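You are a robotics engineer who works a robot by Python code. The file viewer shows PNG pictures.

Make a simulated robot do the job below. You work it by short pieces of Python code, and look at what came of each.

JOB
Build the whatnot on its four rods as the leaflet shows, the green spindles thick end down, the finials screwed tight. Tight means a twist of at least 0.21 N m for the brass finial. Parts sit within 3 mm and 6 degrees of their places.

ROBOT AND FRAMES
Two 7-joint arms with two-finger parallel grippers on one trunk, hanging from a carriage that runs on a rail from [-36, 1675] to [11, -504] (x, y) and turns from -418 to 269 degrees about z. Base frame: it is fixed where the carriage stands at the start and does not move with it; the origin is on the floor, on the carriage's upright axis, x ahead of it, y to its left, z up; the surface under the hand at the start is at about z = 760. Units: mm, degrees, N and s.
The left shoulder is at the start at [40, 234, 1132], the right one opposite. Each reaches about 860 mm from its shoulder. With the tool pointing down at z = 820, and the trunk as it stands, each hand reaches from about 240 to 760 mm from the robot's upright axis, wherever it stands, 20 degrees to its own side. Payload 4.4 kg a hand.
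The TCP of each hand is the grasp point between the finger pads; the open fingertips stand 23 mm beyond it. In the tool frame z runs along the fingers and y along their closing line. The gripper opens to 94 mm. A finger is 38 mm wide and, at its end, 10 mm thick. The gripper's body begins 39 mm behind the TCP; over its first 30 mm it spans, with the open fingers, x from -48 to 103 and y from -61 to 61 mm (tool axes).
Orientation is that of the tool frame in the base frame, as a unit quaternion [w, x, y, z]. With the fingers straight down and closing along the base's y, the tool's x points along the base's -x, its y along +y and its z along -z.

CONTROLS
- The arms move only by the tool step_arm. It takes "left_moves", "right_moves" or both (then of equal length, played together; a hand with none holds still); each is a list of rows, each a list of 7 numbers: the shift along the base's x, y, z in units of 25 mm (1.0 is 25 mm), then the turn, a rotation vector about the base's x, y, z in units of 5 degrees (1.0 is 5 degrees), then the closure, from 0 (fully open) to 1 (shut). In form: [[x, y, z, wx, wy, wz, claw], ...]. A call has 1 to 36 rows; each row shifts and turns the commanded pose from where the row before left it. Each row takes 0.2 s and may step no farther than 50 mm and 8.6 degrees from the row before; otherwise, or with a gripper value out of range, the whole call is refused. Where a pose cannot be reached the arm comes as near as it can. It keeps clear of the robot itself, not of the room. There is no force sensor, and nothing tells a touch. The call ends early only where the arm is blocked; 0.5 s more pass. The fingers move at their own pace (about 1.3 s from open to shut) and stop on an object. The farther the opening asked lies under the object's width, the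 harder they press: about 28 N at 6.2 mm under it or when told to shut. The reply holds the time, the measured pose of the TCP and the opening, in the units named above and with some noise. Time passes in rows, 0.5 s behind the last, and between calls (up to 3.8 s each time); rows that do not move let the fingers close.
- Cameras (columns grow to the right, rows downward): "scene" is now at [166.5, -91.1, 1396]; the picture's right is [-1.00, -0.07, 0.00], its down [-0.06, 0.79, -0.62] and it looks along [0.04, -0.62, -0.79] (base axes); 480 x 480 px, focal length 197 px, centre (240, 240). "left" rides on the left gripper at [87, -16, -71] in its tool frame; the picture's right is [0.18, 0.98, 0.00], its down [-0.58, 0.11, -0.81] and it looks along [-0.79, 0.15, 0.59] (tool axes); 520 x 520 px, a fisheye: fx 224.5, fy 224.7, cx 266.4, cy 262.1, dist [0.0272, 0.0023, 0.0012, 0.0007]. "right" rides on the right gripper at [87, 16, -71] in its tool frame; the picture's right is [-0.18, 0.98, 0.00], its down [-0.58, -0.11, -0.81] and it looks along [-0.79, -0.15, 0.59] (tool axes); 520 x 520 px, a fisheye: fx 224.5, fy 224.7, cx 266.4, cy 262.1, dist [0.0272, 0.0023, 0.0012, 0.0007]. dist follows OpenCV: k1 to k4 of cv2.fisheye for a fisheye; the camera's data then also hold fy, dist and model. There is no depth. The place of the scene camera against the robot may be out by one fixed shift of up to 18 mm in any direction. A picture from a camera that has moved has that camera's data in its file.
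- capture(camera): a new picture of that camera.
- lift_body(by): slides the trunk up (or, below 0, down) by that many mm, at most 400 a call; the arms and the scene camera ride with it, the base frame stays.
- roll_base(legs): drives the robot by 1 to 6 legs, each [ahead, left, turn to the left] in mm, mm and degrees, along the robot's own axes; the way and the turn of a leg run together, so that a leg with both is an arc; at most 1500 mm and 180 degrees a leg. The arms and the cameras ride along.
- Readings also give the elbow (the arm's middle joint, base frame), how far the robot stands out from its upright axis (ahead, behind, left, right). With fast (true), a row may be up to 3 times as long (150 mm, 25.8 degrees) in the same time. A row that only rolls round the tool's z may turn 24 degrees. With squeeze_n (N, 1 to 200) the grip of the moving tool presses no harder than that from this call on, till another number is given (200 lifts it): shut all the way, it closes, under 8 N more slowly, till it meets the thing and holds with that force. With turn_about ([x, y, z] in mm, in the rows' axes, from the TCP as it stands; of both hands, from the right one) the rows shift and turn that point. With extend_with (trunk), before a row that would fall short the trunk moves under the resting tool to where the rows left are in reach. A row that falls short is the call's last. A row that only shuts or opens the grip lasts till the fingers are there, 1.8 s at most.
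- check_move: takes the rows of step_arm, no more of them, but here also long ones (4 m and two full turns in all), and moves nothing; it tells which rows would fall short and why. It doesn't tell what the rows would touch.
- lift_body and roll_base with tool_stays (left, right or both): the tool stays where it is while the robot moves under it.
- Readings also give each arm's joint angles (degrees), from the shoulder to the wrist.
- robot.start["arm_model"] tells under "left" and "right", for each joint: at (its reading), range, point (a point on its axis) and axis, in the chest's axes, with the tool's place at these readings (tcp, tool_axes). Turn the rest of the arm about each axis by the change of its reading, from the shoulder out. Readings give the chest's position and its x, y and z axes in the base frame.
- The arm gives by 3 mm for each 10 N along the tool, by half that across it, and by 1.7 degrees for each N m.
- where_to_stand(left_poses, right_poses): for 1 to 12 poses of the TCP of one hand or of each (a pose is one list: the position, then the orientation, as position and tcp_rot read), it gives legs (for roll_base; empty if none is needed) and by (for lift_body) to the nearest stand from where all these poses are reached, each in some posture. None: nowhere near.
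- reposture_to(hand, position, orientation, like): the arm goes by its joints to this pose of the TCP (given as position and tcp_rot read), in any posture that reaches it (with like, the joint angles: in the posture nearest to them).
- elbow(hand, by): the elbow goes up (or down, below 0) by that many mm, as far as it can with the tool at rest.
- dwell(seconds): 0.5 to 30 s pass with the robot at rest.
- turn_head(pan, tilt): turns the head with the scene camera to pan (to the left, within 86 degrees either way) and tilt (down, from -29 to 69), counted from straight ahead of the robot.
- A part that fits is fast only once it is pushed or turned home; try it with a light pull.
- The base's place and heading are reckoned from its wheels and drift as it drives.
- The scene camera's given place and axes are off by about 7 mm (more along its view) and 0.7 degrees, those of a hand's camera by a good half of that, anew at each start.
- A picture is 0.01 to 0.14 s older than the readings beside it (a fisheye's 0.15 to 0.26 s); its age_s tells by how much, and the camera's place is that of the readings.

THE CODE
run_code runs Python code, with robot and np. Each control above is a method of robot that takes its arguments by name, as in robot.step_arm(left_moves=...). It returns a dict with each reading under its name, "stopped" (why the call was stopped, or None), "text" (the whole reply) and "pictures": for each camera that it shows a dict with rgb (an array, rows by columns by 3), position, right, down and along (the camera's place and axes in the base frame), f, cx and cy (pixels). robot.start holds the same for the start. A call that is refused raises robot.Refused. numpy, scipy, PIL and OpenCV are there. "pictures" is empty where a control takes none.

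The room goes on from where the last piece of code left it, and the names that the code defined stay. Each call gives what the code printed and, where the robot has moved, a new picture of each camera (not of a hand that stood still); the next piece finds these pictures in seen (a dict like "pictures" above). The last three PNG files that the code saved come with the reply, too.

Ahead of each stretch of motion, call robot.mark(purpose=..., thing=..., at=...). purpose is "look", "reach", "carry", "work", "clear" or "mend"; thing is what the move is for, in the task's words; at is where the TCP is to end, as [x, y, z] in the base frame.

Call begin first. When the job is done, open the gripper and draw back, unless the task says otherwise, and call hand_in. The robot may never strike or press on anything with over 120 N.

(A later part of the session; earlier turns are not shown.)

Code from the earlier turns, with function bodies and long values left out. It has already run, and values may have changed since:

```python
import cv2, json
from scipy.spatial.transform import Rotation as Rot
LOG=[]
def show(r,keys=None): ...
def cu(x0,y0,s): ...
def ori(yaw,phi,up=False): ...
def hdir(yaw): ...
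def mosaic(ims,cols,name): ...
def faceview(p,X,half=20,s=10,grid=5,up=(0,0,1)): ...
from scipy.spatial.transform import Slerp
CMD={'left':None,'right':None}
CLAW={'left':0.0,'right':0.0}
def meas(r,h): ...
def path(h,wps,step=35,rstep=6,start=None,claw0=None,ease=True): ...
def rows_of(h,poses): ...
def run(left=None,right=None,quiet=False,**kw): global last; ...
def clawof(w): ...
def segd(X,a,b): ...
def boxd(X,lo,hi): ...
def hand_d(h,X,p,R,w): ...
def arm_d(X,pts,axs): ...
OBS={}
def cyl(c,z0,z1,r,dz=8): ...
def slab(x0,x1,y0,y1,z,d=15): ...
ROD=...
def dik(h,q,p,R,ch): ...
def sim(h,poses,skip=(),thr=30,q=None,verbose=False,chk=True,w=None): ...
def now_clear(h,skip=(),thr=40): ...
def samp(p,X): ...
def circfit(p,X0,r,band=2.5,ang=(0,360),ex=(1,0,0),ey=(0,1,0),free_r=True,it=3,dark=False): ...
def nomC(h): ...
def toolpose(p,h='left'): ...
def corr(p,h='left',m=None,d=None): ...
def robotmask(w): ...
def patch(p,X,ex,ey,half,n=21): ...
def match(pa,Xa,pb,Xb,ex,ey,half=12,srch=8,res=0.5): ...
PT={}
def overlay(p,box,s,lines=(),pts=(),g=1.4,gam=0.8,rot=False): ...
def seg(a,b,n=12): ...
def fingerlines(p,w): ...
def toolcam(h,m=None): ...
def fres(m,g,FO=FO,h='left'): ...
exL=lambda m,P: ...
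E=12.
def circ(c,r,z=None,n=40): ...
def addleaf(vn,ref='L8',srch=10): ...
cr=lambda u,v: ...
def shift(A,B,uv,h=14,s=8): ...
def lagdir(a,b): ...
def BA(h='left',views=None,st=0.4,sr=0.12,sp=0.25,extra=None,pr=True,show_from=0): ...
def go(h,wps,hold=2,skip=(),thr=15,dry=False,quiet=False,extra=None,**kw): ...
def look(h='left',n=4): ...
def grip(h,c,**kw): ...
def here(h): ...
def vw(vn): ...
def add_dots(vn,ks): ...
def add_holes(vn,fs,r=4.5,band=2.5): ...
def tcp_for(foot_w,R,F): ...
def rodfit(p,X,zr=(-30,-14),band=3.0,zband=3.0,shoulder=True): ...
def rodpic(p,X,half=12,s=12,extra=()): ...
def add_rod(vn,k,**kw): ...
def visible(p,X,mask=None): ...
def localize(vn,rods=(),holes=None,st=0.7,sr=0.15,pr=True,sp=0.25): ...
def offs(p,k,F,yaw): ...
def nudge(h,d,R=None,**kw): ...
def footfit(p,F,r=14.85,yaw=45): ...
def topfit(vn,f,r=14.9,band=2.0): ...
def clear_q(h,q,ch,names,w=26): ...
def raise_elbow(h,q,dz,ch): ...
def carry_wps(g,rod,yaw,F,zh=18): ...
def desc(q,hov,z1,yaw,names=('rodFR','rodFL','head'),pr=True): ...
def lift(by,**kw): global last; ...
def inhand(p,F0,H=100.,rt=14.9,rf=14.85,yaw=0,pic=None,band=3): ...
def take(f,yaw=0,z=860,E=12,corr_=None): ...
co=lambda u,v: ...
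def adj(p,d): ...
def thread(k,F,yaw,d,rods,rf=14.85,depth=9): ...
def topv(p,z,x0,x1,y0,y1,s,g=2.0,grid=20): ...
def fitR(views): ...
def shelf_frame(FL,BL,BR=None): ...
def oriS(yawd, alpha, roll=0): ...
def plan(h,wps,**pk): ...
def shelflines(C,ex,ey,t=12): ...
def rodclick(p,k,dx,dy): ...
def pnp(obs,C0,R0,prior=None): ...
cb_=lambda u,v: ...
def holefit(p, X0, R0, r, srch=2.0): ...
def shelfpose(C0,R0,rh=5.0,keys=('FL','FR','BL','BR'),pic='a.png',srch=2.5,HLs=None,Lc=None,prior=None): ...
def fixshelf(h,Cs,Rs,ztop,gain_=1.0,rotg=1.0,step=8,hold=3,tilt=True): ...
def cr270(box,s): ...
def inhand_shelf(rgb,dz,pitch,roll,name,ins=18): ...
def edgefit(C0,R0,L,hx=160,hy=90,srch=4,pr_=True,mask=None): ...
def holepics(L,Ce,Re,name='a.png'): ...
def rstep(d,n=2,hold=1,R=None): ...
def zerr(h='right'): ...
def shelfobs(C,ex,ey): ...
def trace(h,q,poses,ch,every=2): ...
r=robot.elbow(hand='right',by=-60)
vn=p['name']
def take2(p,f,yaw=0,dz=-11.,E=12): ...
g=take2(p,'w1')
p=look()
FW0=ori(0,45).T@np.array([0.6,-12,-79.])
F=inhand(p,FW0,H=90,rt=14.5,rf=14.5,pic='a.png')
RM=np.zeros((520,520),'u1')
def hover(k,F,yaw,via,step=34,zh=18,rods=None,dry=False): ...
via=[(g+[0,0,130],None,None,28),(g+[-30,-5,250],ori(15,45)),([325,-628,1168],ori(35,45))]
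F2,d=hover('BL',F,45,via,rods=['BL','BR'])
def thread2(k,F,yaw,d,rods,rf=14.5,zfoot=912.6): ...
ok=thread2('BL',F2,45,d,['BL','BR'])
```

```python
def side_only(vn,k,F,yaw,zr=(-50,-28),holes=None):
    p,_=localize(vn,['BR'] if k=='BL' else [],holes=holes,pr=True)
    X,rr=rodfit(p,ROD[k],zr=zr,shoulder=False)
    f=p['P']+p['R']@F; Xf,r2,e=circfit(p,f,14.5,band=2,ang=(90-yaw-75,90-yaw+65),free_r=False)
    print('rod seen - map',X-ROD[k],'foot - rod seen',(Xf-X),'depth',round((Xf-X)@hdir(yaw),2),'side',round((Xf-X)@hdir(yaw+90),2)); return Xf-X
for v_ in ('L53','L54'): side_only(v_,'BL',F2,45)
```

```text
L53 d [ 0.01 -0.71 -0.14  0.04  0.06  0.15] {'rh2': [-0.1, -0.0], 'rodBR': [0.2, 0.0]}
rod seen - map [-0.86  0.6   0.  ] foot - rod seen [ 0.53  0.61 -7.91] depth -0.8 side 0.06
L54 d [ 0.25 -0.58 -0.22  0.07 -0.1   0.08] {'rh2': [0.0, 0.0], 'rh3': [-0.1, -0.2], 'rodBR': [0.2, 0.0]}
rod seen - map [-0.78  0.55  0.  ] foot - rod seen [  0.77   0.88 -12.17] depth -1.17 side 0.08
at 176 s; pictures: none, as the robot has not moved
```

```python
def lstep(d,n=2,hold=1,h='left',R=None,quiet=False):
    p0,R0=CMD[h]; d=np.array(d,float); R=R0 if R is None else R; sl=Slerp([0,1],Rot.from_matrix([R0,R]))
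    return run(**{h:[(p0+d*(i+1)/n,sl((i+1)/n).as_matrix(),CLAW[h]) for i in range(n)]+[(p0+d,R,CLAW[h])]*hold},quiet=quiet)
p0,R0=CMD['left']; sft=1.2*hdir(45)+0.3*hdir(-45)
r=run(left=[(p0+[0,0,4]+0.3*sft,R0,1.),(p0+[0,0,8]+sft,R0,1.),(p0+[0,0,5.5]+sft,R0,1.),(p0+[0,0,3]+sft,R0,1.),(p0+[0,0,3]+sft,R0,1.),(p0+[0,0,3]+sft,R0,1.)])
p=look(); side_only(p['name'],'BL',F2,45)
```

```text
left t 176.8 stop None pos [ 261.3 -629.  1123.7] err [-0.08  0.39 -2.17] rot err [-0.07  0.12 -0.21] w 31.5 q [88.1, 66.2, -86.9, 114.1, 86.8, -46.6, 4.4] elb [562.2, -307.1, 1230.3]
L55 P [ 262.31 -629.01 1125.19] P-cmd [ 0.93  0.38 -0.68] rot [-0.02  0.12 -0.08]
L55 d [-0.27 -0.22 -0.42  0.01 -0.   -0.02] {'rh2': [-0.1, 0.0], 'rh3': [0.0, -0.0], 'rodBR': [0.1, -0.1]}
rod seen - map [-0.37  0.26  0.  ] foot - rod seen [  0.14  -0.6  -17.25] depth 0.32 side -0.52
at 177 s; pictures: scene, left
```

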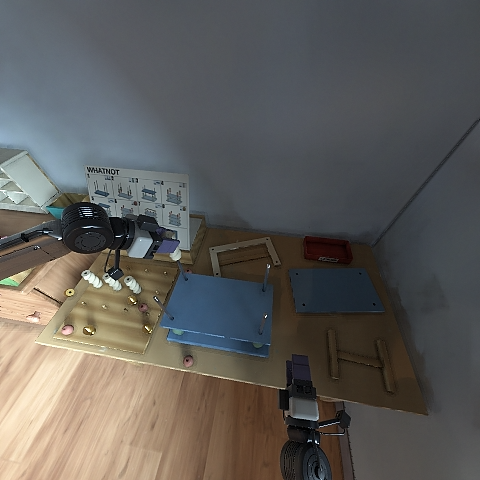

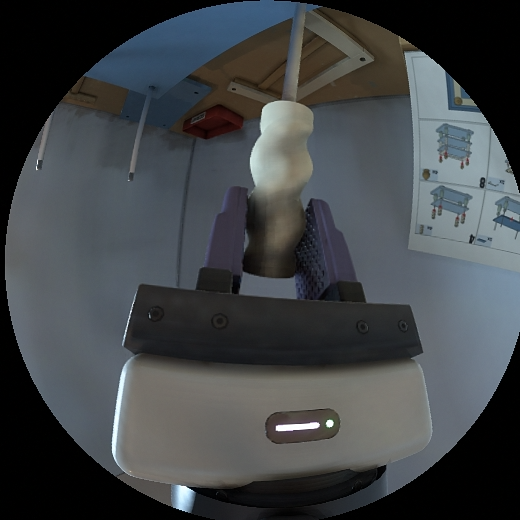

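```python
def slide(dz,first=25):
    z0=zerr('left'); r=nudge('left',[0,0,-first],step=12,hold=0)
    if zerr('left')>3: print('lag'); return False
    r=nudge('left',[0,0,dz+first],step=18,hold=0)
    return r['stopped'] is None and zerr('left')<4
ok=slide(912.4-(ROD['BL'][2]-17.25))
if ok:
    p=look(); footfit(p,F2,r=14.5,yaw=45); print('foot z',(p['P']+p['R']@F2)[2])
    robot.mark(purpose='clear',thing='white spindle',at=[292,-598,1010])
    r=grip('left',clawof(58))
    OBS['wBL']=cyl(ROD['BL'],912,1002,17)
    pre=PT['w2']-E*hdir(0); pre[2]=898
    w=[(here('left')-42*hdir(45)+[0,0,15],None),([400,-600,985],ori(20,45)),(pre+[-10,0,25],ori(0,45)),(pre,None,None,20)]
    go('left',w+[(pre-[0,0,49],None)],dry=True)
    robot.mark(purpose='reach',thing='white spindle',at=[485,-615,849])
    r=go('left',w); p=look()
    overlay(p,(100,0,480,300),3.5,[circ(PT['w%d'%i],14.5) for i in (2,3,4)],g=1.2,rot=True).save('a.png')
```

```text
left t 177.9 stop None pos [ 260.5 -626.7 1099.6] err [-0.88  2.69 -1.27] rot err [-0.07  0.12 -0.21] w 31.5 q [85.4, 66.3, -87.8, 114.3, 84.2, -44.0, 4.6] elb [564.6, -307.8, 1221.9]
left t 179.9 stop None pos [ 260.6 -627.4  988.6] err [-0.78  1.99 -2.33] rot err [-0.07  0.12 -0.21] w 31.5 q [75.4, 64.0, -93.2, 110.2, 74.1, -32.0, 5.5] elb [555.3, -312.6, 1183.0]
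L56 P [ 261.11 -628.55  990.49] P-cmd [-0.27  0.84 -0.44] rot [ 0.06  0.14 -0.14]
foot moved in hand [ 0.01 -0.03  0.  ] 14.49 0.09
foot z 913.0534289696229
left t 180.9 stop None pos [ 260.8 -627.4  991.2] err [-0.58  1.99  0.27] rot err [-0.07  0.12 -0.21] w 58.4 q [75.5, 64.1, -93.2, 110.3, 74.2, -32.1, 5.5] elb [555.3, -312.6, 1183.0]
rows 15 ik err 0.0 q end [ 54.  72. -90.  94.  23. -24.  69.] elbow [ 581. -248. 1147.] close: [((11.4, 0), ('finger', 'wBL')), ((11.9, 11), ('finger', 'w2')), ((24.5, 0), ('finger', 'rodBL')), ((27.0, 0), ('box', 'rodBL')), ((27.6, 12), ('finger', 'f2')), ((28.0, 14), ('body', 'w2')), ((28.3, 11), ('finger', 'w3')), ((29.8, 0), ('body', 'rodFL'))]
every row is in reach
left t 183.9 stop None pos [ 482.9 -611.7  897.5] err [-0.69  3.36 -1.1 ] rot err [ 0.03 -0.11 -0.04] w 58.4 q [58.6, 75.8, -89.5, 100.1, 31.2, -28.1, 62.0] elb [588.8, -233.7, 1169.0]
L57 P [ 482.48 -614.14  897.55] P-cmd [-1.1   0.93 -1.05] rot [-0.04  0.12 -0.07]
at 184 s; pictures: scene, left, a.png
```

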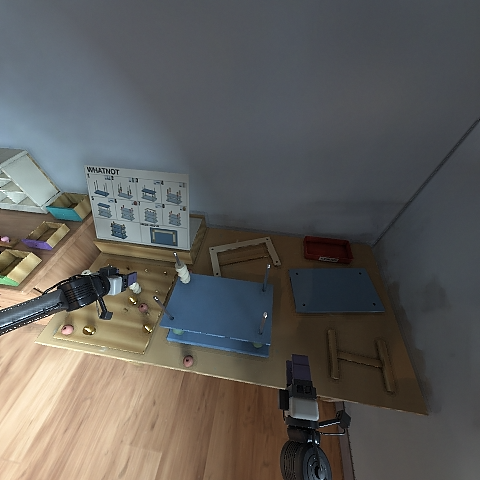

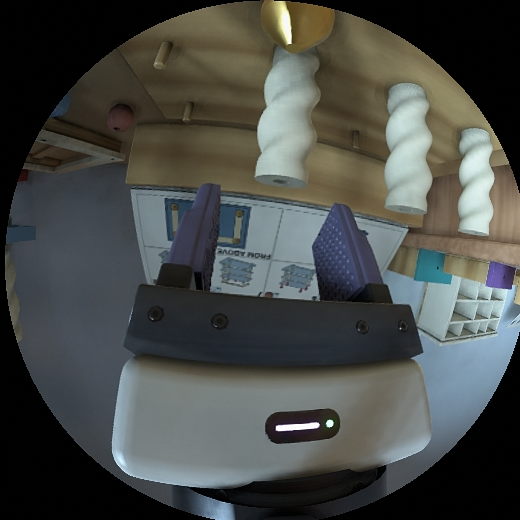

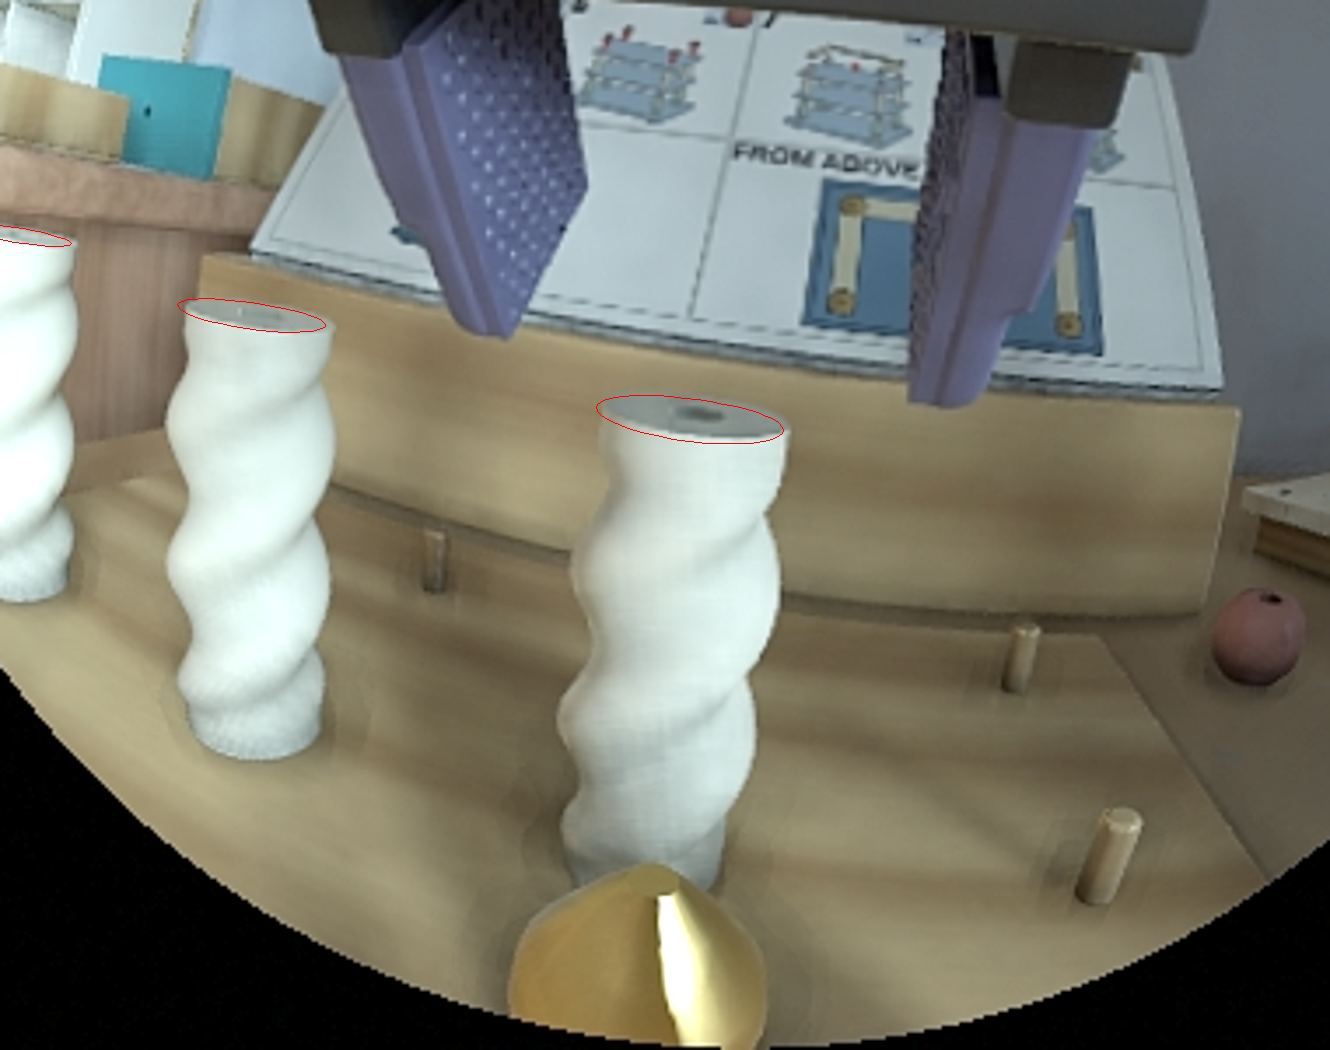

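```python
import inspect
vn=p['name']; topfit(vn,'w2',r=14.5); topfit(vn,'w3',r=14.5); add_dots(vn,[0,2]); p,_=localize(vn,holes=[])
print(p['P'], FW0, F2)
```

```text
L57 w2 [-0.2  -3.28  0.  ] 14.75 0.47
L57 w3 [-0.32 -2.32  0.  ] 14.7 0.45
L57 0 [-0.26  0.01 -0.01] 5.61 0.35
L57 2 [-1.16  0.15 -0.26] 6.08 0.44
L57 d [ 0.42  1.92 -0.25 -0.13 -0.06  0.12] {'w2': [-0.1, -0.2], 'w3': [0.1, 0.1], 'dot0': [-0.1, 0.0], 'dot2': [0.2, 0.2]}
[ 482.91 -612.22  897.3 ] [47.38  0.6  64.35] [46.6   0.39 62.93]
at 184 s; pictures: none, as the robot has not moved
```

```python
robot.mark(purpose='reach',thing='white twisted spindle',at=(PT['w2']-12*hdir(0)+[0,0,-11]).tolist())
def take3(p,f,yaw=0,dz=-11.,E=12,at=None,thing='white twisted spindle'):
    g=PT[f]-E*hdir(yaw)+[0,0,dz]
    go('left',[(here('left')+(g-p['P']),ori(yaw,45))],step=20,hold=0); grip('left',1.0); OBS.pop(f,None)
    g=here('left')
    robot.mark(purpose='carry',thing=thing,at=[float(x) for x in at])
    go('left',[(g+[0,0,30],None,None,12),(g+[0,0,70],None,None,20)],hold=1); return g
at=tcp_for([ROD['BR'][0],ROD['BR'][1],912.5],ori(42,45),F2)
g=take3(p,'w2',at=at)
p=look(); F=inhand(p,F2,H=90,rt=14.5,rf=14.5,yaw=0,pic='a.png'); print(F)
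print(list(OBS))
```

```text
left t 185.1 stop None pos [ 483.7 -616.6  849.1] err [-1.67  1.01 -1.27] rot err [ 0.03 -0.11 -0.04] w 58.4 q [52.4, 71.7, -87.7, 93.8, 23.9, -24.3, 67.4] elb [580.8, -245.2, 1145.5]
left t 186.3 stop None pos [ 483.6 -616.7  849.2] err [-1.77  0.91 -1.17] rot err [ 0.1   0.06 -0.29] w 31.1 q [52.4, 71.7, -87.7, 93.8, 23.9, -24.4, 67.4] elb [580.8, -245.2, 1145.5]
left t 187.9 stop None pos [ 483.6 -615.9  919.3] err [-1.77  1.71 -1.07] rot err [ 0.1   0.06 -0.29] w 31.1 q [60.0, 77.0, -87.8, 101.5, 36.2, -29.8, 57.2] elb [591.2, -225.9, 1176.4]
L58 P [ 484.19 -617.55  919.85] P-cmd [-1.18  0.06 -0.52] rot [-0.03  0.08 -0.12]
dz -2.4 foot shift [-0.19  1.66  0.  ] r free 14.47 0.08 0.08
[49.47  0.2  63.45]
['rodFR', 'rodBR', 'rodFL', 'rodBL', 'w3', 'w4', 'bA', 'bB', 'bC', 'bD', 'f1', 'f2', 'f3', 'table', 'base', 'leaflet', 'drawers', 'wall', 'shelf2', 'gBL', 'gBR', 'gFR', 'gFL', 'shelfA', 'stand', 'wBL']
at 188 s; pictures: scene, left, a.png
```

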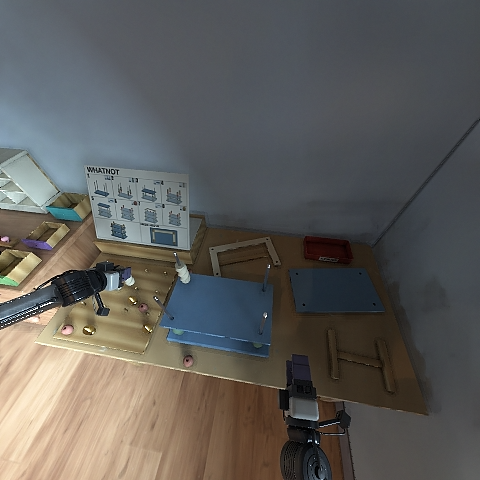

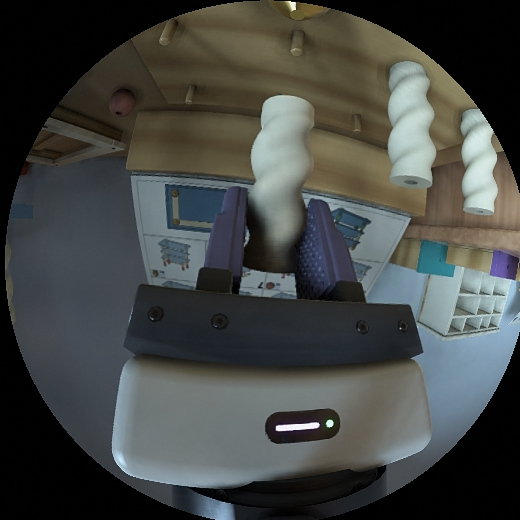

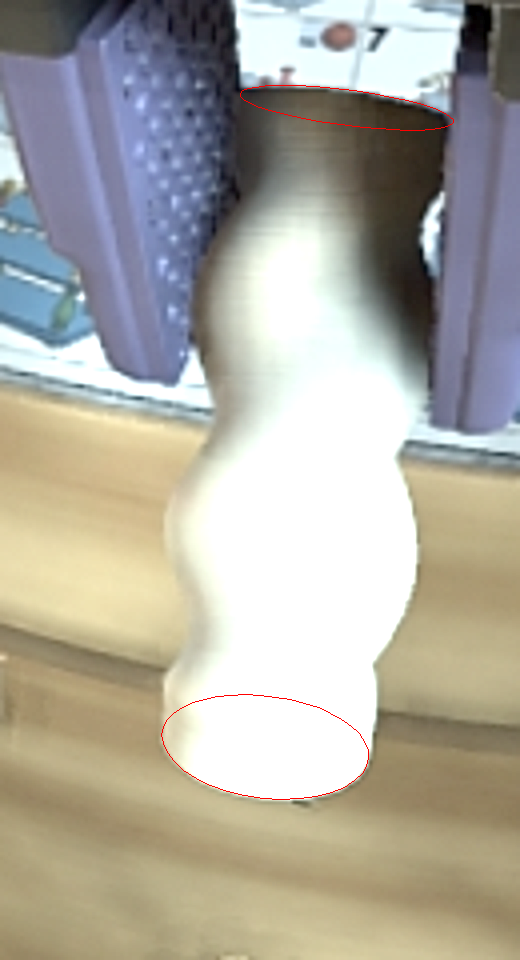

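```python
r=lift(150)
print(r['chest position'], here('left'), here('right'))
via=[(np.array([455,-610,1150.]),ori(12,45)),(np.array([380,-600,1178.]),ori(28,45)),(np.array([260,-605,1180.]),ori(42,45))]
hover('BR',F,42,via,dry=True)
```

```text
lift None [ -0.7  -0.2 149.9] [('left', array([-1.37,  1.71, -3.67])), ('right', array([ 1.07, -1.02, -1.61]))]
[1.2, -84.2, 1383.7] [ 486.47 -617.31 1069.77] [-110. -440. 1075.]
rows 27 ik err 0.0 q end [ 59.  25. -93.  92.  27. -40.  49.] elbow [ 365. -428. 1201.] close: [((26.7, 26), ('body', 'rodFR'))]
every row is in reach
at 190 s; pictures: scene, right, left
```

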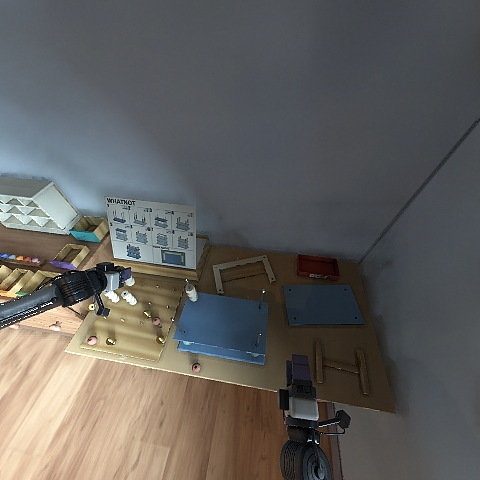

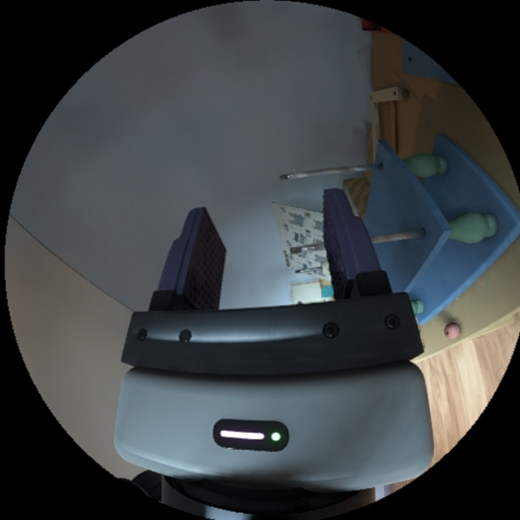

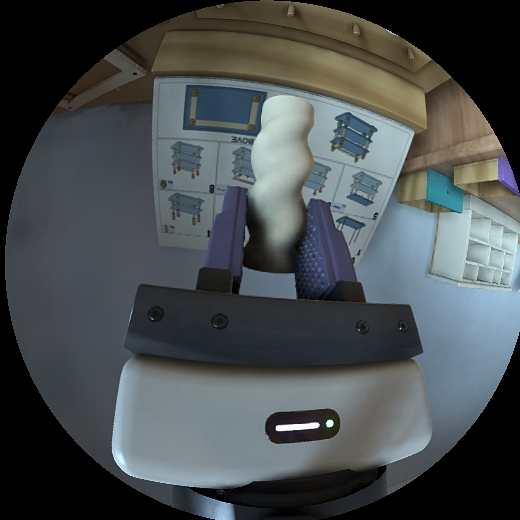

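```python
F,d=hover('BR',F,42,via)
print(F, zerr('left'))
```

```text
left t 194.7 stop None pos [  -2.8 -634.1 1159.3] err [-2.52  1.54 -3.35] rot err [-0.33  0.3  -0.04] w 31.1 q [73.6, 29.2, -87.5, 107.8, 43.1, -54.4, 47.3] elb [386.4, -456.6, 1289.9]
L59 P [  -3.11 -634.58 1160.56] P-cmd [-2.84  1.06 -2.09] rot [-0.16  0.44 -0.02]
L59 d [ 2.22 -0.29 -0.78 -0.04 -0.12 -0.04] {'rh3': [0.0, -0.0], 'rh4': [-0.1, 0.1], 's2BL': [-0.1, -0.0], 's2FR': [0.0, -0.0], 'rodBR': [0.1, -0.1]}
dz -0.35 foot shift [-0.11 -0.3   0.  ] r free 14.29 0.08 0.08
foot-rod [-2.29 -0.1  15.44] depth 1.61 side 1.63
[49.51  0.32 63.91] -3.3453221690244845
at 195 s; pictures: scene, left, a.png
```

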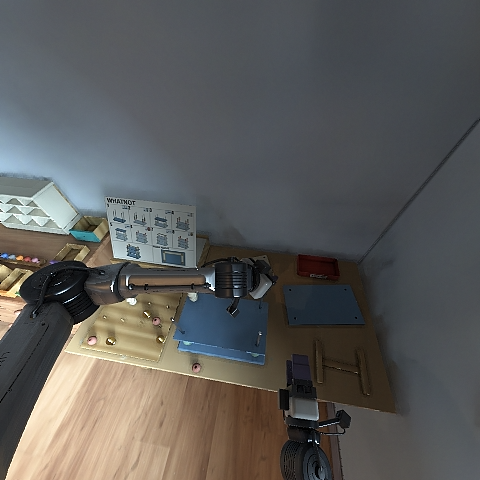

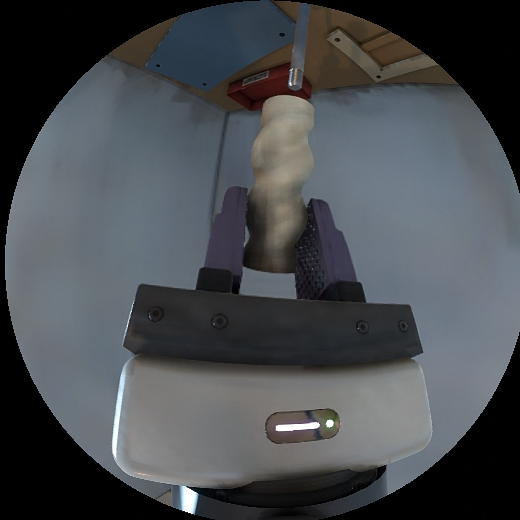

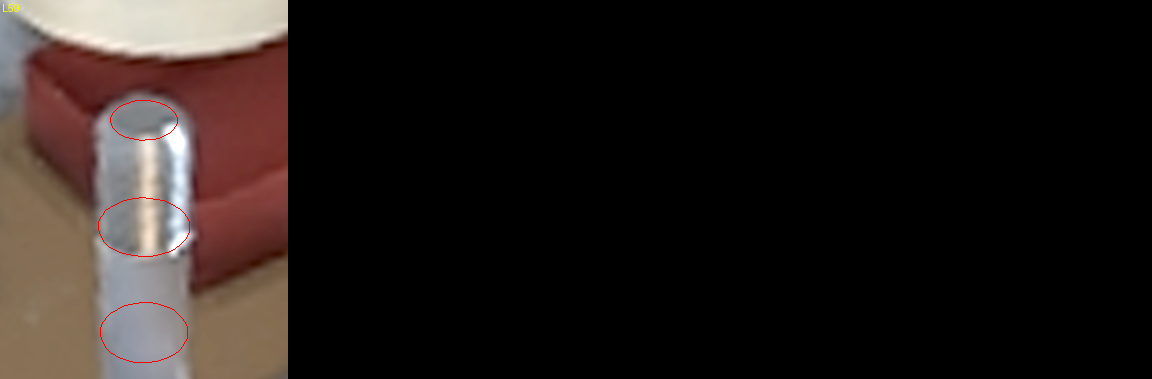

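```python
ok=thread2('BR',F,42,d,['BR'],zfoot=912.8); print(ok, zerr('left'))
```

```text
left t 195.6 stop None pos [   1.  -633.3 1152.1] err [-1.01  2.24 -2.1 ] rot err [-0.33  0.3  -0.04] w 31.1 q [72.6, 29.5, -87.7, 107.6, 42.2, -53.8, 47.3] elb [389.7, -453.7, 1281.6]
L60 P [   0.37 -633.03 1152.55] P-cmd [-1.64  2.51 -1.65] rot [-0.23  0.33  0.04]
L60 d [ 1.08 -1.01 -0.52 -0.03  0.02 -0.11] {'rh3': [-0.1, 0.0], 'rh4': [-0.2, 0.0], 's2BL': [-0.1, -0.0], 's2FR': [0.2, -0.0], 'rodBR': [0.1, -0.0]}
foot-rod [0.   0.66 7.71] depth -0.49 side 0.44
left t 196.7 stop None pos [   1.  -634.7 1137. ] err [-1.01  1.3  -1.49] rot err [-0.32  0.18 -0.12] w 31.1 q [71.2, 29.1, -88.0, 106.5, 40.8, -52.8, 47.1] elb [388.3, -453.4, 1273.7]
L61 P [   0.45 -634.73 1137.07] P-cmd [-1.56  1.27 -1.42] rot [-0.23  0.43 -0.05]
foot moved in hand [0.18 0.19 0.  ] 14.3 0.07
left t 197.7 stop None pos [   0.8 -635.5 1132.6] err [-1.21  0.5   6.11] rot err [-0.64  0.67 -0.36] w 31.0 q [70.3, 29.4, -87.9, 106.4, 39.7, -51.9, 47.1] elb [385.7, -448.2, 1269.6]
L62 P [   1.27 -635.84 1133.11] P-cmd [-0.74  0.16  6.61] rot [-0.63  0.79 -0.14]
foot moved in hand [0.7  0.97 0.  ] 14.36 0.08
foot-rod [ -0.78  -1.66 -11.1 ] depth 1.76 side -0.53
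caught
False 6.108165434188095
at 198 s; pictures: scene, left
```

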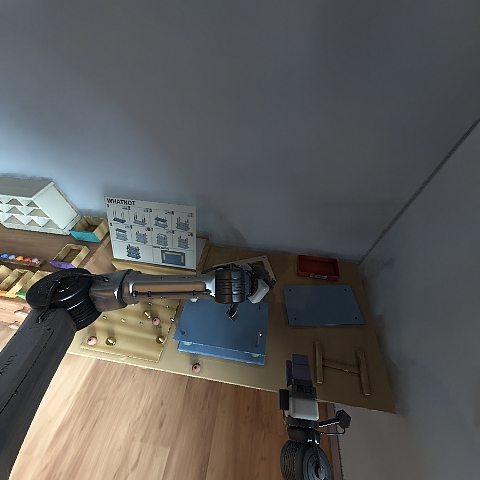

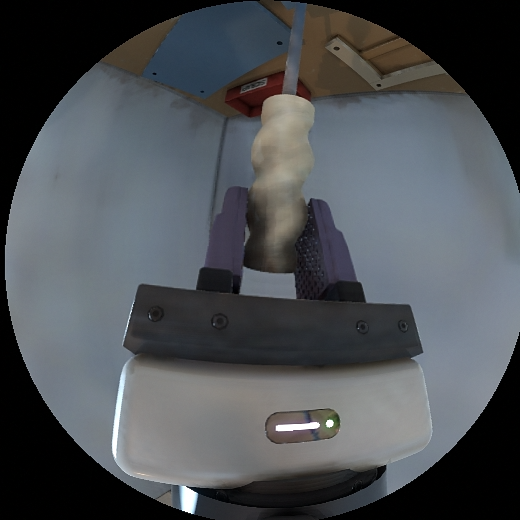

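```python
for vn in ['L60','L61','L62']:
    try: side_only(vn,'BR',F,42)
    except Exception as e: print(vn,e)
    p=vw(vn); offs(p,'BR',F,42)
p=vw('L62'); overlay(p,(255,20,335,130),8,[circ(p['P']+p['R']@F,14.5),circ(ROD['BR']-[0,0,40],4),circ(ROD['BR']-[0,0,12],4)],g=1.2,rot=True).save('a.png')
```

```text
L60 d [ 1.08 -1.01 -0.52 -0.03  0.03 -0.11] {'rh3': [-0.1, -0.0], 'rh4': [-0.2, 0.0], 's2BL': [-0.1, -0.0], 's2FR': [0.2, -0.0], 'rodBR': [0.1, -0.0]}
rod seen - map [-0.04  0.03  0.  ] foot - rod seen [0.08 0.64 7.71] depth -0.53 side 0.37
foot-rod [0.   0.66 7.71] depth -0.49 side 0.44
L61 d [ 0.58 -0.01  0.2  -0.03 -0.08 -0.01] {'rh3': [0.2, -0.0], 's2BL': [0.0, 0.0], 's2BR': [-0.2, 0.0]}
rod seen - map [-0.34  0.21  0.  ] foot - rod seen [-0.04 -0.29 -7.05] depth 0.24 side -0.16
foot-rod [-0.4  -0.06 -7.05] depth 0.32 side 0.26
L62 d [ 0.19  0.2  -0.64  0.15 -0.18 -0.02] {'rh3': [0.0, -0.1], 'rh4': [-0.1, -0.0], 's2BL': [0.0, 0.0], 's2FR': [0.0, -0.1]}
rod seen - map [-0.46  0.3   0.  ] foot - rod seen [  0.67  -0.77 -11.79] depth 0.12 side -1.01
foot-rod [ -0.34  -1.24 -11.79] depth 1.15 side -0.58
at 198 s; pictures: a.png
```

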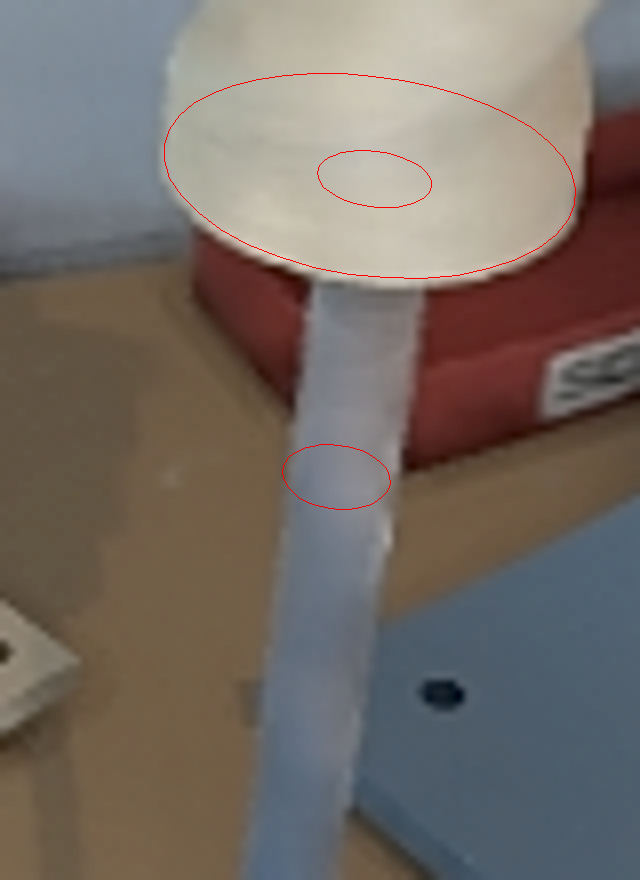

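```python
robot.mark(purpose='mend',thing='white twisted spindle',at=[float(x) for x in here('left')])
lstep([-0.6,0.8,7.5],n=1,hold=1)
p=look(); dd=side_only(p['name'],'BR',F,42); print(zerr('left'))
```

```text
left t 198.3 stop None pos [  -0.9 -634.6 1131.5] err [-2.31  0.6  -2.49] rot err [-0.42  0.14 -0.08] w 31.0 q [71.2, 29.2, -89.1, 106.4, 39.7, -52.1, 48.0] elb [389.5, -451.1, 1270.1]
L63 P [   0.37 -632.82 1131.92] P-cmd [-1.04  2.38 -2.07] rot [-0.46  0.33 -0.02]
L63 d [ 0.08 -1.18  0.56 -0.35  0.17  0.04] {'rh3': [0.1, 0.0], 'rh4': [-0.2, -0.1], 's2BL': [0.3, 0.2], 's2BR': [-0.2, -0.1], 's2FR': [0.0, 0.2]}
rod seen - map [-1.44  0.9   0.  ] foot - rod seen [  0.89   0.1  -11.74] depth -0.67 side -0.59
-2.491834565811814
at 198 s; pictures: scene
```

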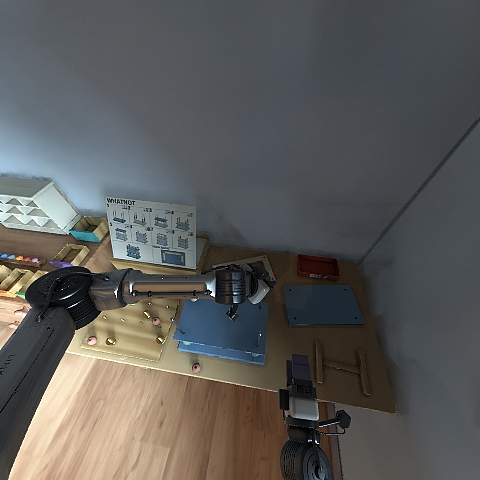

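```python
p=look(); dd=side_only(p['name'],'BR',F,42); p=vw(p['name']); offs(p,'BR',F,42); footfit(p,F,r=14.5,yaw=42)
overlay(p,(255,20,335,130),8,[circ(p['P']+p['R']@F,14.5),circ(ROD['BR']-[0,0,40],4),circ(ROD['BR']-[0,0,12],4)],g=1.2,rot=True).save('a.png')
```

```text
L64 P [   0.37 -632.82 1131.92] P-cmd [-1.04  2.38 -2.07] rot [-0.46  0.33 -0.02]
L64 d [ 0.09 -1.17  0.57 -0.35  0.17  0.03] {'rh3': [0.1, 0.1], 'rh4': [-0.2, -0.1], 's2BL': [0.3, 0.2], 's2BR': [-0.2, -0.1], 's2FR': [0.0, 0.2]}
rod seen - map [-1.44  0.9   0.  ] foot - rod seen [  0.9    0.1  -11.73] depth -0.68 side -0.6
foot-rod [ -1.17  -0.07 -11.73] depth 0.83 side 0.82
foot moved in hand [0.69 1.18 0.  ] 14.39 0.08
at 198 s; pictures: a.png
```

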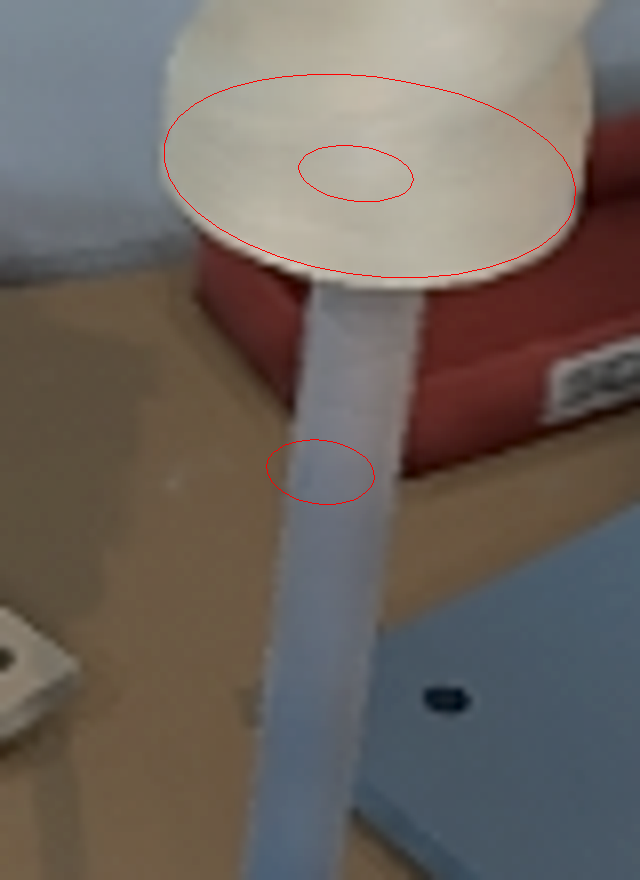

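```python
s=0.5*hdir(132)+0.4*hdir(42)
lstep([s[0],s[1],-5],n=2,hold=1)
p=look(); dd=side_only(p['name'],'BR',F,42); print(zerr('left'))
```

```text
left t 199.0 stop None pos [  -1.1 -634.4 1126.7] err [-1.87  0.76 -2.29] rot err [-0.42  0.14 -0.08] w 31.0 q [70.8, 29.0, -89.2, 106.1, 39.4, -51.9, 48.0] elb [389.8, -451.9, 1269.7]
L65 P [  -1.09 -633.71 1128.28] P-cmd [-1.86  1.45 -0.71] rot [-0.35  0.28  0.13]
L65 d [ 0.65 -0.05  0.36 -0.07 -0.09 -0.03] {'rh3': [0.1, 0.1], 'rh4': [0.0, 0.0], 's2BL': [0.1, -0.0], 's2FR': [-0.2, 0.0]}
rod seen - map [-1.32  0.81  0.  ] foot - rod seen [  0.16   0.57 -15.67] depth -0.53 side 0.27
-2.2918345658117687
at 199 s; pictures: scene, left
```

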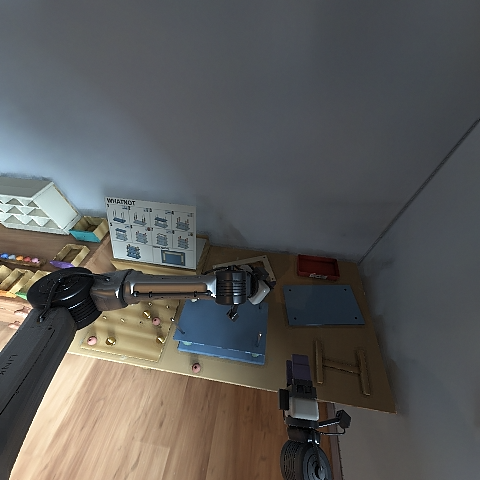

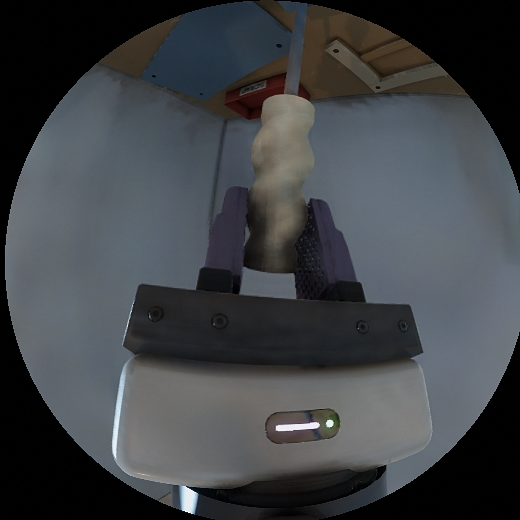

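```python
robot.mark(purpose='carry',thing='white twisted spindle',at=[float(x) for x in here('left')+[0,0,-136]])
def slide(dz,first=25,step=18):
    z0=min(zerr('left'),0); r=nudge('left',[0,0,-first],step=12,hold=0)
    if zerr('left')-z0>3.5: print('lag'); return False
    r=nudge('left',[0,0,dz+first],step=step,hold=1)
    return r['stopped'] is None and zerr('left')-z0<4.5
ok=slide(-135.5); print(ok,zerr('left'))
p=look(); print('foot z',(p['P']+p['R']@F)[2]); footfit(p,F,r=14.5,yaw=42)
```

```text
left t 200.1 stop None pos [  -0.4 -633.6 1103.5] err [-1.17  1.56 -0.49] rot err [-0.52  0.1  -0.04] w 31.0 q [68.1, 28.6, -89.6, 104.3, 36.6, -50.1, 48.0] elb [385.3, -445.2, 1255.6]
left t 202.0 stop None pos [  -1.8 -633.8  992.1] err [-2.57  1.36 -1.39] rot err [-0.21  0.19 -0.2 ] w 31.0 q [57.9, 25.2, -91.6, 92.4, 27.0, -40.3, 47.9] elb [366.0, -426.8, 1195.9]
True -1.3918345658119051
L66 P [  -1.18 -633.87  992.43] P-cmd [-1.95  1.3  -1.06] rot [-0.21  0.34 -0.11]
foot z 912.3022644821343
foot moved in hand [0.44 0.56 0.  ] 14.51 0.11
at 202 s; pictures: scene, left
```

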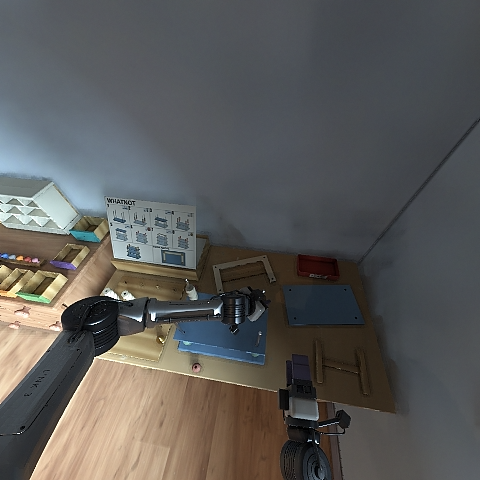

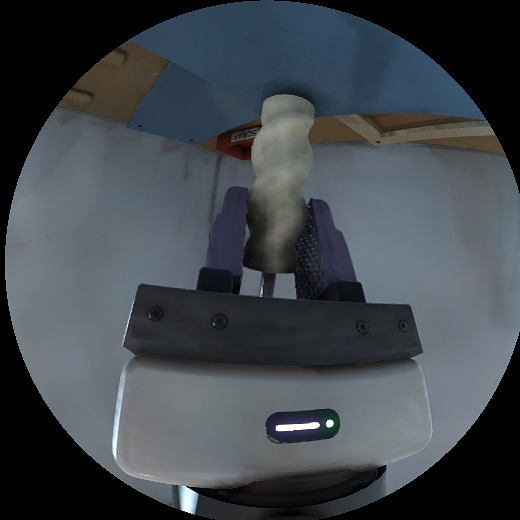

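```python
print({k:(v.min(0).round(),v.max(0).round()) for k,v in OBS.items()})
OBS['wBR']=OBS['wBL']+[ROD['BR'][0]-ROD['BL'][0],ROD['BR'][1]-ROD['BL'][1],0]
h0=here('left'); c58=clawof(58)
pre=PT['w3']-12*hdir(0)+[0,0,38]
wps=[(h0-22*hdir(42)+[0,0,30],None,c58,15),(h0-30*hdir(42)+[0,0,115],None),(np.array([230,-595,1125.]),ori(35,45)),(np.array([420,-605,1075.]),ori(12,45)),(pre+[-20,0,45],ori(0,45)),(pre,ori(0,45),None,20),(pre-[0,0,49],None)]
CL=CLAW['left']; CLAW['left']=c58
q=go('left',wps,dry=True,thr=40); CLAW['left']=CL
g=pre-[0,0,49]
Rp=ori(45,45); hov=tcp_for(ROD['FR']+[0,0,18],Rp,F)
ps=path('left',[(g+[0,0,70],None),(np.array([500,-590,1090.]),ori(10,45)),(np.array([380,-540,1178.]),ori(30,45)),(hov+[28,0,8],Rp),(hov,None),(hov-[0,0,170],None)],start=(g,ori(0,45)),claw0=1.0)
sim('left',ps,q=q,skip=['rodFR','w3'],thr=40,chk=False,w=31)
```

```text
{'rodFR': (array([ -14., -518.,  800.]), array([  -6., -510., 1065.])), 'rodBR': (array([ -10., -647.,  800.]), array([  -2., -639., 1065.])), 'rodFL': (array([ 249., -512.,  800.]), array([ 257., -504., 1065.])), 'rodBL': (array([ 250., -642.,  800.]), array([ 258., -634., 1065.])), 'w3': (array([ 554., -641.,  770.]), array([ 586., -609.,  861.])), 'w4': (array([ 639., -638.,  770.]), array([ 671., -606.,  861.])), 'bA': (array([ 182., -442.,  765.]), array([ 212., -412.,  800.])), 'bB': (array([ 296., -754.,  765.]), array([ 326., -724.,  800.])), 'bC': (array([ 405., -575.,  765.]), array([ 435., -545.,  800.])), 'bD': (array([ 631., -459.,  765.]), array([ 661., -429.,  800.])), 'f1': (array([ 354., -508.,  770.]), array([ 384., -478.,  812.])), 'f2': (array([ 459., -593.,  770.]), array([ 489., -563.,  812.])), 'f3': (array([ 551., -470.,  770.]), array([ 581., -440.,  812.])), 'table': (array([ -505., -1010.,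   760.]), array([ 735., -393.,  760.])), 'base': (array([ -42., -680.,  800.]), array([ 290., -472.,  800.])), 'leaflet': (array([ 303., -938.,  760.]), array([ 723., -788., 1107.])), 'drawers': (array([  812., -1000.,   700.]), array([1000., -510.,  935.])), 'wall': (array([ -534., -1000.,   700.]), array([-534.,  275., 1375.])), 'shelf2': (array([-453., -874.,  782.]), array([-106., -640.,  794.])), 'gBL': (array([ 237., -655.,  800.]), array([ 271., -621.,  900.])), 'gBR': (array([ -24., -660.,  800.]), array([  10., -626.,  900.])), 'gFR': (array([ -26., -530.,  800.]), array([   8., -496.,  900.])), 'gFL': (array([ 234., -524.,  800.]), array([ 268., -490.,  900.])), 'shelfA': (array([ -39., -668.,  900.]), array([ 284., -481.,  912.])), 'stand': (array([-429., -602.,  772.]), array([-246., -450.,  782.])), 'wBL': (array([ 237., -654.,  912.]), array([ 271., -620., 1002.]))}
rows 29 ik err 0.0 q end [ 38.  56. -82.  54.  23.   2.  63.] elbow [ 526. -275. 1200.] close: [((11.7, 1), ('finger', 'wBR')), ((11.9, 28), ('finger', 'w3')), ((13.5, 26), ('cam', 'f3')), ((15.8, 0), ('box', 'rodBR')), ((19.8, 0), ('body', 'rodBR')), ((24.6, 0), ('finger', 'rodBR')), ((27.1, 0), ('body', 'rodFR')), ((27.9, 28), ('finger', 'w4')), ((28.4, 28), ('body', 'w3')), ((31.2, 9), ('cam', 'rodFL')), ((32.5, 10), ('finger', 'rodBL')), ((34.4, 26), ('body', 'w4')), ((35.4, 0), ('body', 'wBR')), ((37.1, 26), ('bracket', 'f3'))]
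every row is in reach
rows 29 ik err 0.0 q end [  62.   29. -107.  114.    9.  -50.   71.] elbow [ 388. -423. 1214.] close: [((28.7, 0), ('cam', 'f3'))]
at 202 s; pictures: scene
```

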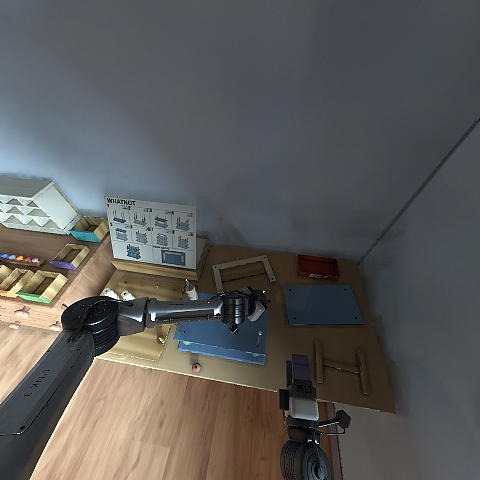

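```python
robot.mark(purpose='clear',thing='white twisted spindle',at=[float(x) for x in h0-30*hdir(42)+[0,0,115]])
grip('left',c58)
go('left',wps[:2],hold=0,ease=False)
robot.mark(purpose='reach',thing='white twisted spindle',at=[float(x) for x in pre-[0,0,49]])
go('left',wps[2:6],step=38)
p=look(); vn=p['name']; topfit(vn,'w3',r=14.5,band=3.5); topfit(vn,'w4',r=14.5,band=3.5)
p=vw(vn); overlay(p,(200,60,480,260),3,[circ(PT['w3'],14.5),circ(PT['w4'],14.5)],g=1.2,rot=True).save('a.png')
```

```text
left t 203.0 stop None pos [  -1.8 -632.4  990.1] err [-2.57  2.76 -3.39] rot err [-0.21  0.19 -0.2 ] w 58.2 q [57.7, 25.2, -91.6, 92.5, 26.7, -40.3, 48.0] elb [362.0, -422.6, 1195.3]
left t 204.5 stop None pos [  20.1 -610.6 1109.2] err [-0.74  2.27  0.71] rot err [-0.21  0.19 -0.2 ] w 58.2 q [66.9, 32.6, -88.5, 110.5, 35.5, -52.4, 48.8] elb [408.9, -431.6, 1252.4]
left t 209.0 stop None pos [ 567.3 -610.4  898.4] err [-1.47  2.41 -0.74] rot err [ 0.18  0.16 -0.68] w 58.2 q [41.4, 63.0, -84.8, 65.6, 24.7, -2.7, 62.9] elb [551.4, -262.0, 1239.1]
L67 P [ 569.02 -611.05  897.97] P-cmd [ 0.25  1.76 -1.17] rot [-0.    0.17 -0.47]
L67 w3 [0.53 1.53 0.  ] 14.19 0.44
L67 w4 [-0.79  1.25  0.  ] 14.36 0.57
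at 209 s; pictures: scene, left, a.png
```

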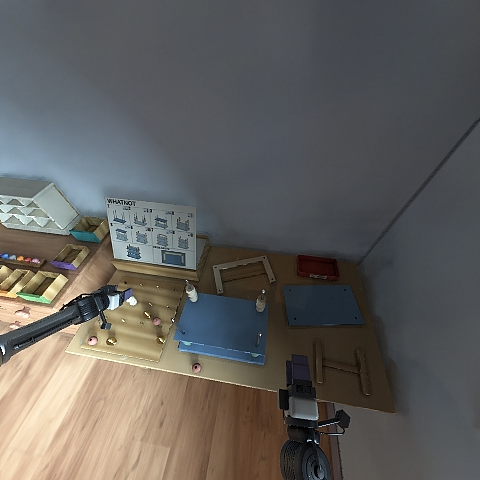

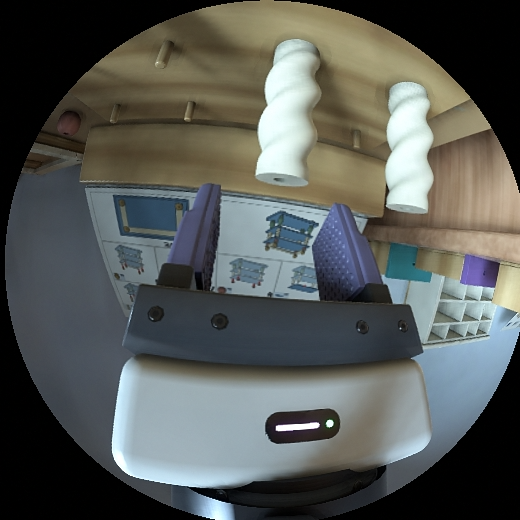

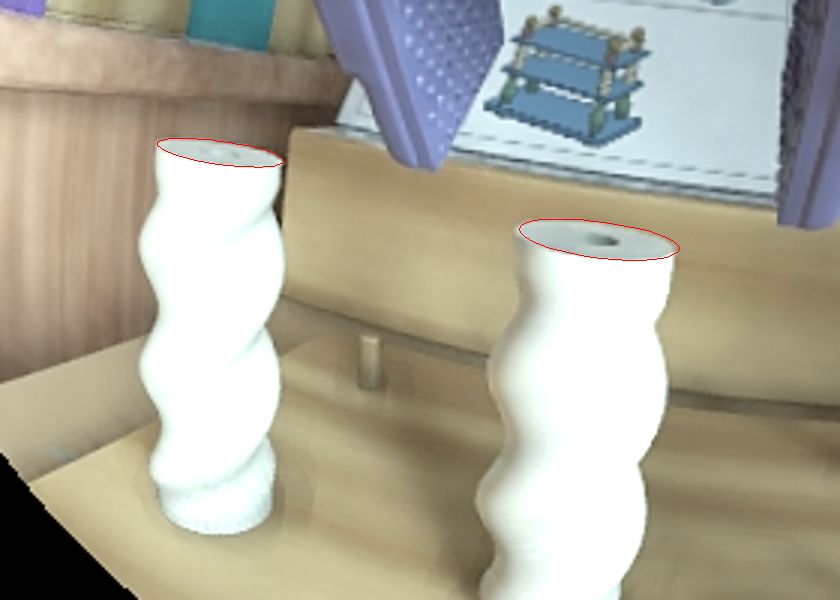

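```python
add_dots(vn,[0,2]); p,_=localize(vn,holes=[]); print(p['P'])
at=tcp_for([ROD['FR'][0],ROD['FR'][1],912.5],ori(45,45),F)
g=take3(p,'w3',at=at,dz=-12)
p=look(); F=inhand(p,(F+F2)/2,H=90,rt=14.5,rf=14.5,yaw=0,pic='a.png'); print(F)
via=[(np.array([500,-590,1090.]),ori(10,45)),(np.array([380,-540,1178.]),ori(30,45)),(np.array([250,-515,1180.]),ori(42,45))]
hover('FR',F,45,via,dry=True)
```

```text
L67 0 [ 0.49  0.33 -0.59] 6.24 0.44
L67 2 [ 1.17  0.24 -0.42] 5.37 0.43
L67 d [-0.79  0.35  0.44 -0.    0.02  0.05] {'w3': [-0.1, -0.0], 'w4': [0.1, 0.0], 'dot0': [0.2, 0.1], 'dot2': [-0.3, -0.1]}
[ 568.23 -610.7   898.41]
left t 210.2 stop None pos [ 567.8 -614.5  847.2] err [-2.61  0.12 -2.08] rot err [ 0.13  0.11 -0.57] w 58.2 q [38.0, 54.9, -83.4, 52.0, 24.1, 3.7, 62.1] elb [523.7, -280.2, 1197.2]
left t 211.1 stop None pos [ 568.1 -614.9  847.2] err [-2.31 -0.28 -2.08] rot err [ 0.03  0.19 -0.17] w 31.1 q [37.8, 54.9, -83.0, 52.1, 24.2, 3.3, 62.1] elb [520.2, -278.9, 1197.9]
left t 212.7 stop None pos [ 569.  -612.9  919. ] err [-1.41  1.72 -0.28] rot err [ 0.1   0.12 -0.14] w 31.4 q [45.2, 65.3, -88.2, 68.9, 26.9, -4.2, 62.6] elb [559.5, -258.9, 1252.8]
L68 P [ 570.82 -614.34  917.75] P-cmd [ 0.42  0.28 -1.53] rot [ 0.01  0.17 -0.06]
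dz 1.8 foot shift [ 0.21 -0.78  0.  ] r free 14.36 0.09 0.09
[46.23  0.56 62.7 ]
rows 32 ik err 0.0 q end [  60.   29. -106.  113.    9.  -50.   69.] elbow [ 389. -417. 1206.] close: []
every row is in reach
at 213 s; pictures: scene, left, a.png
```

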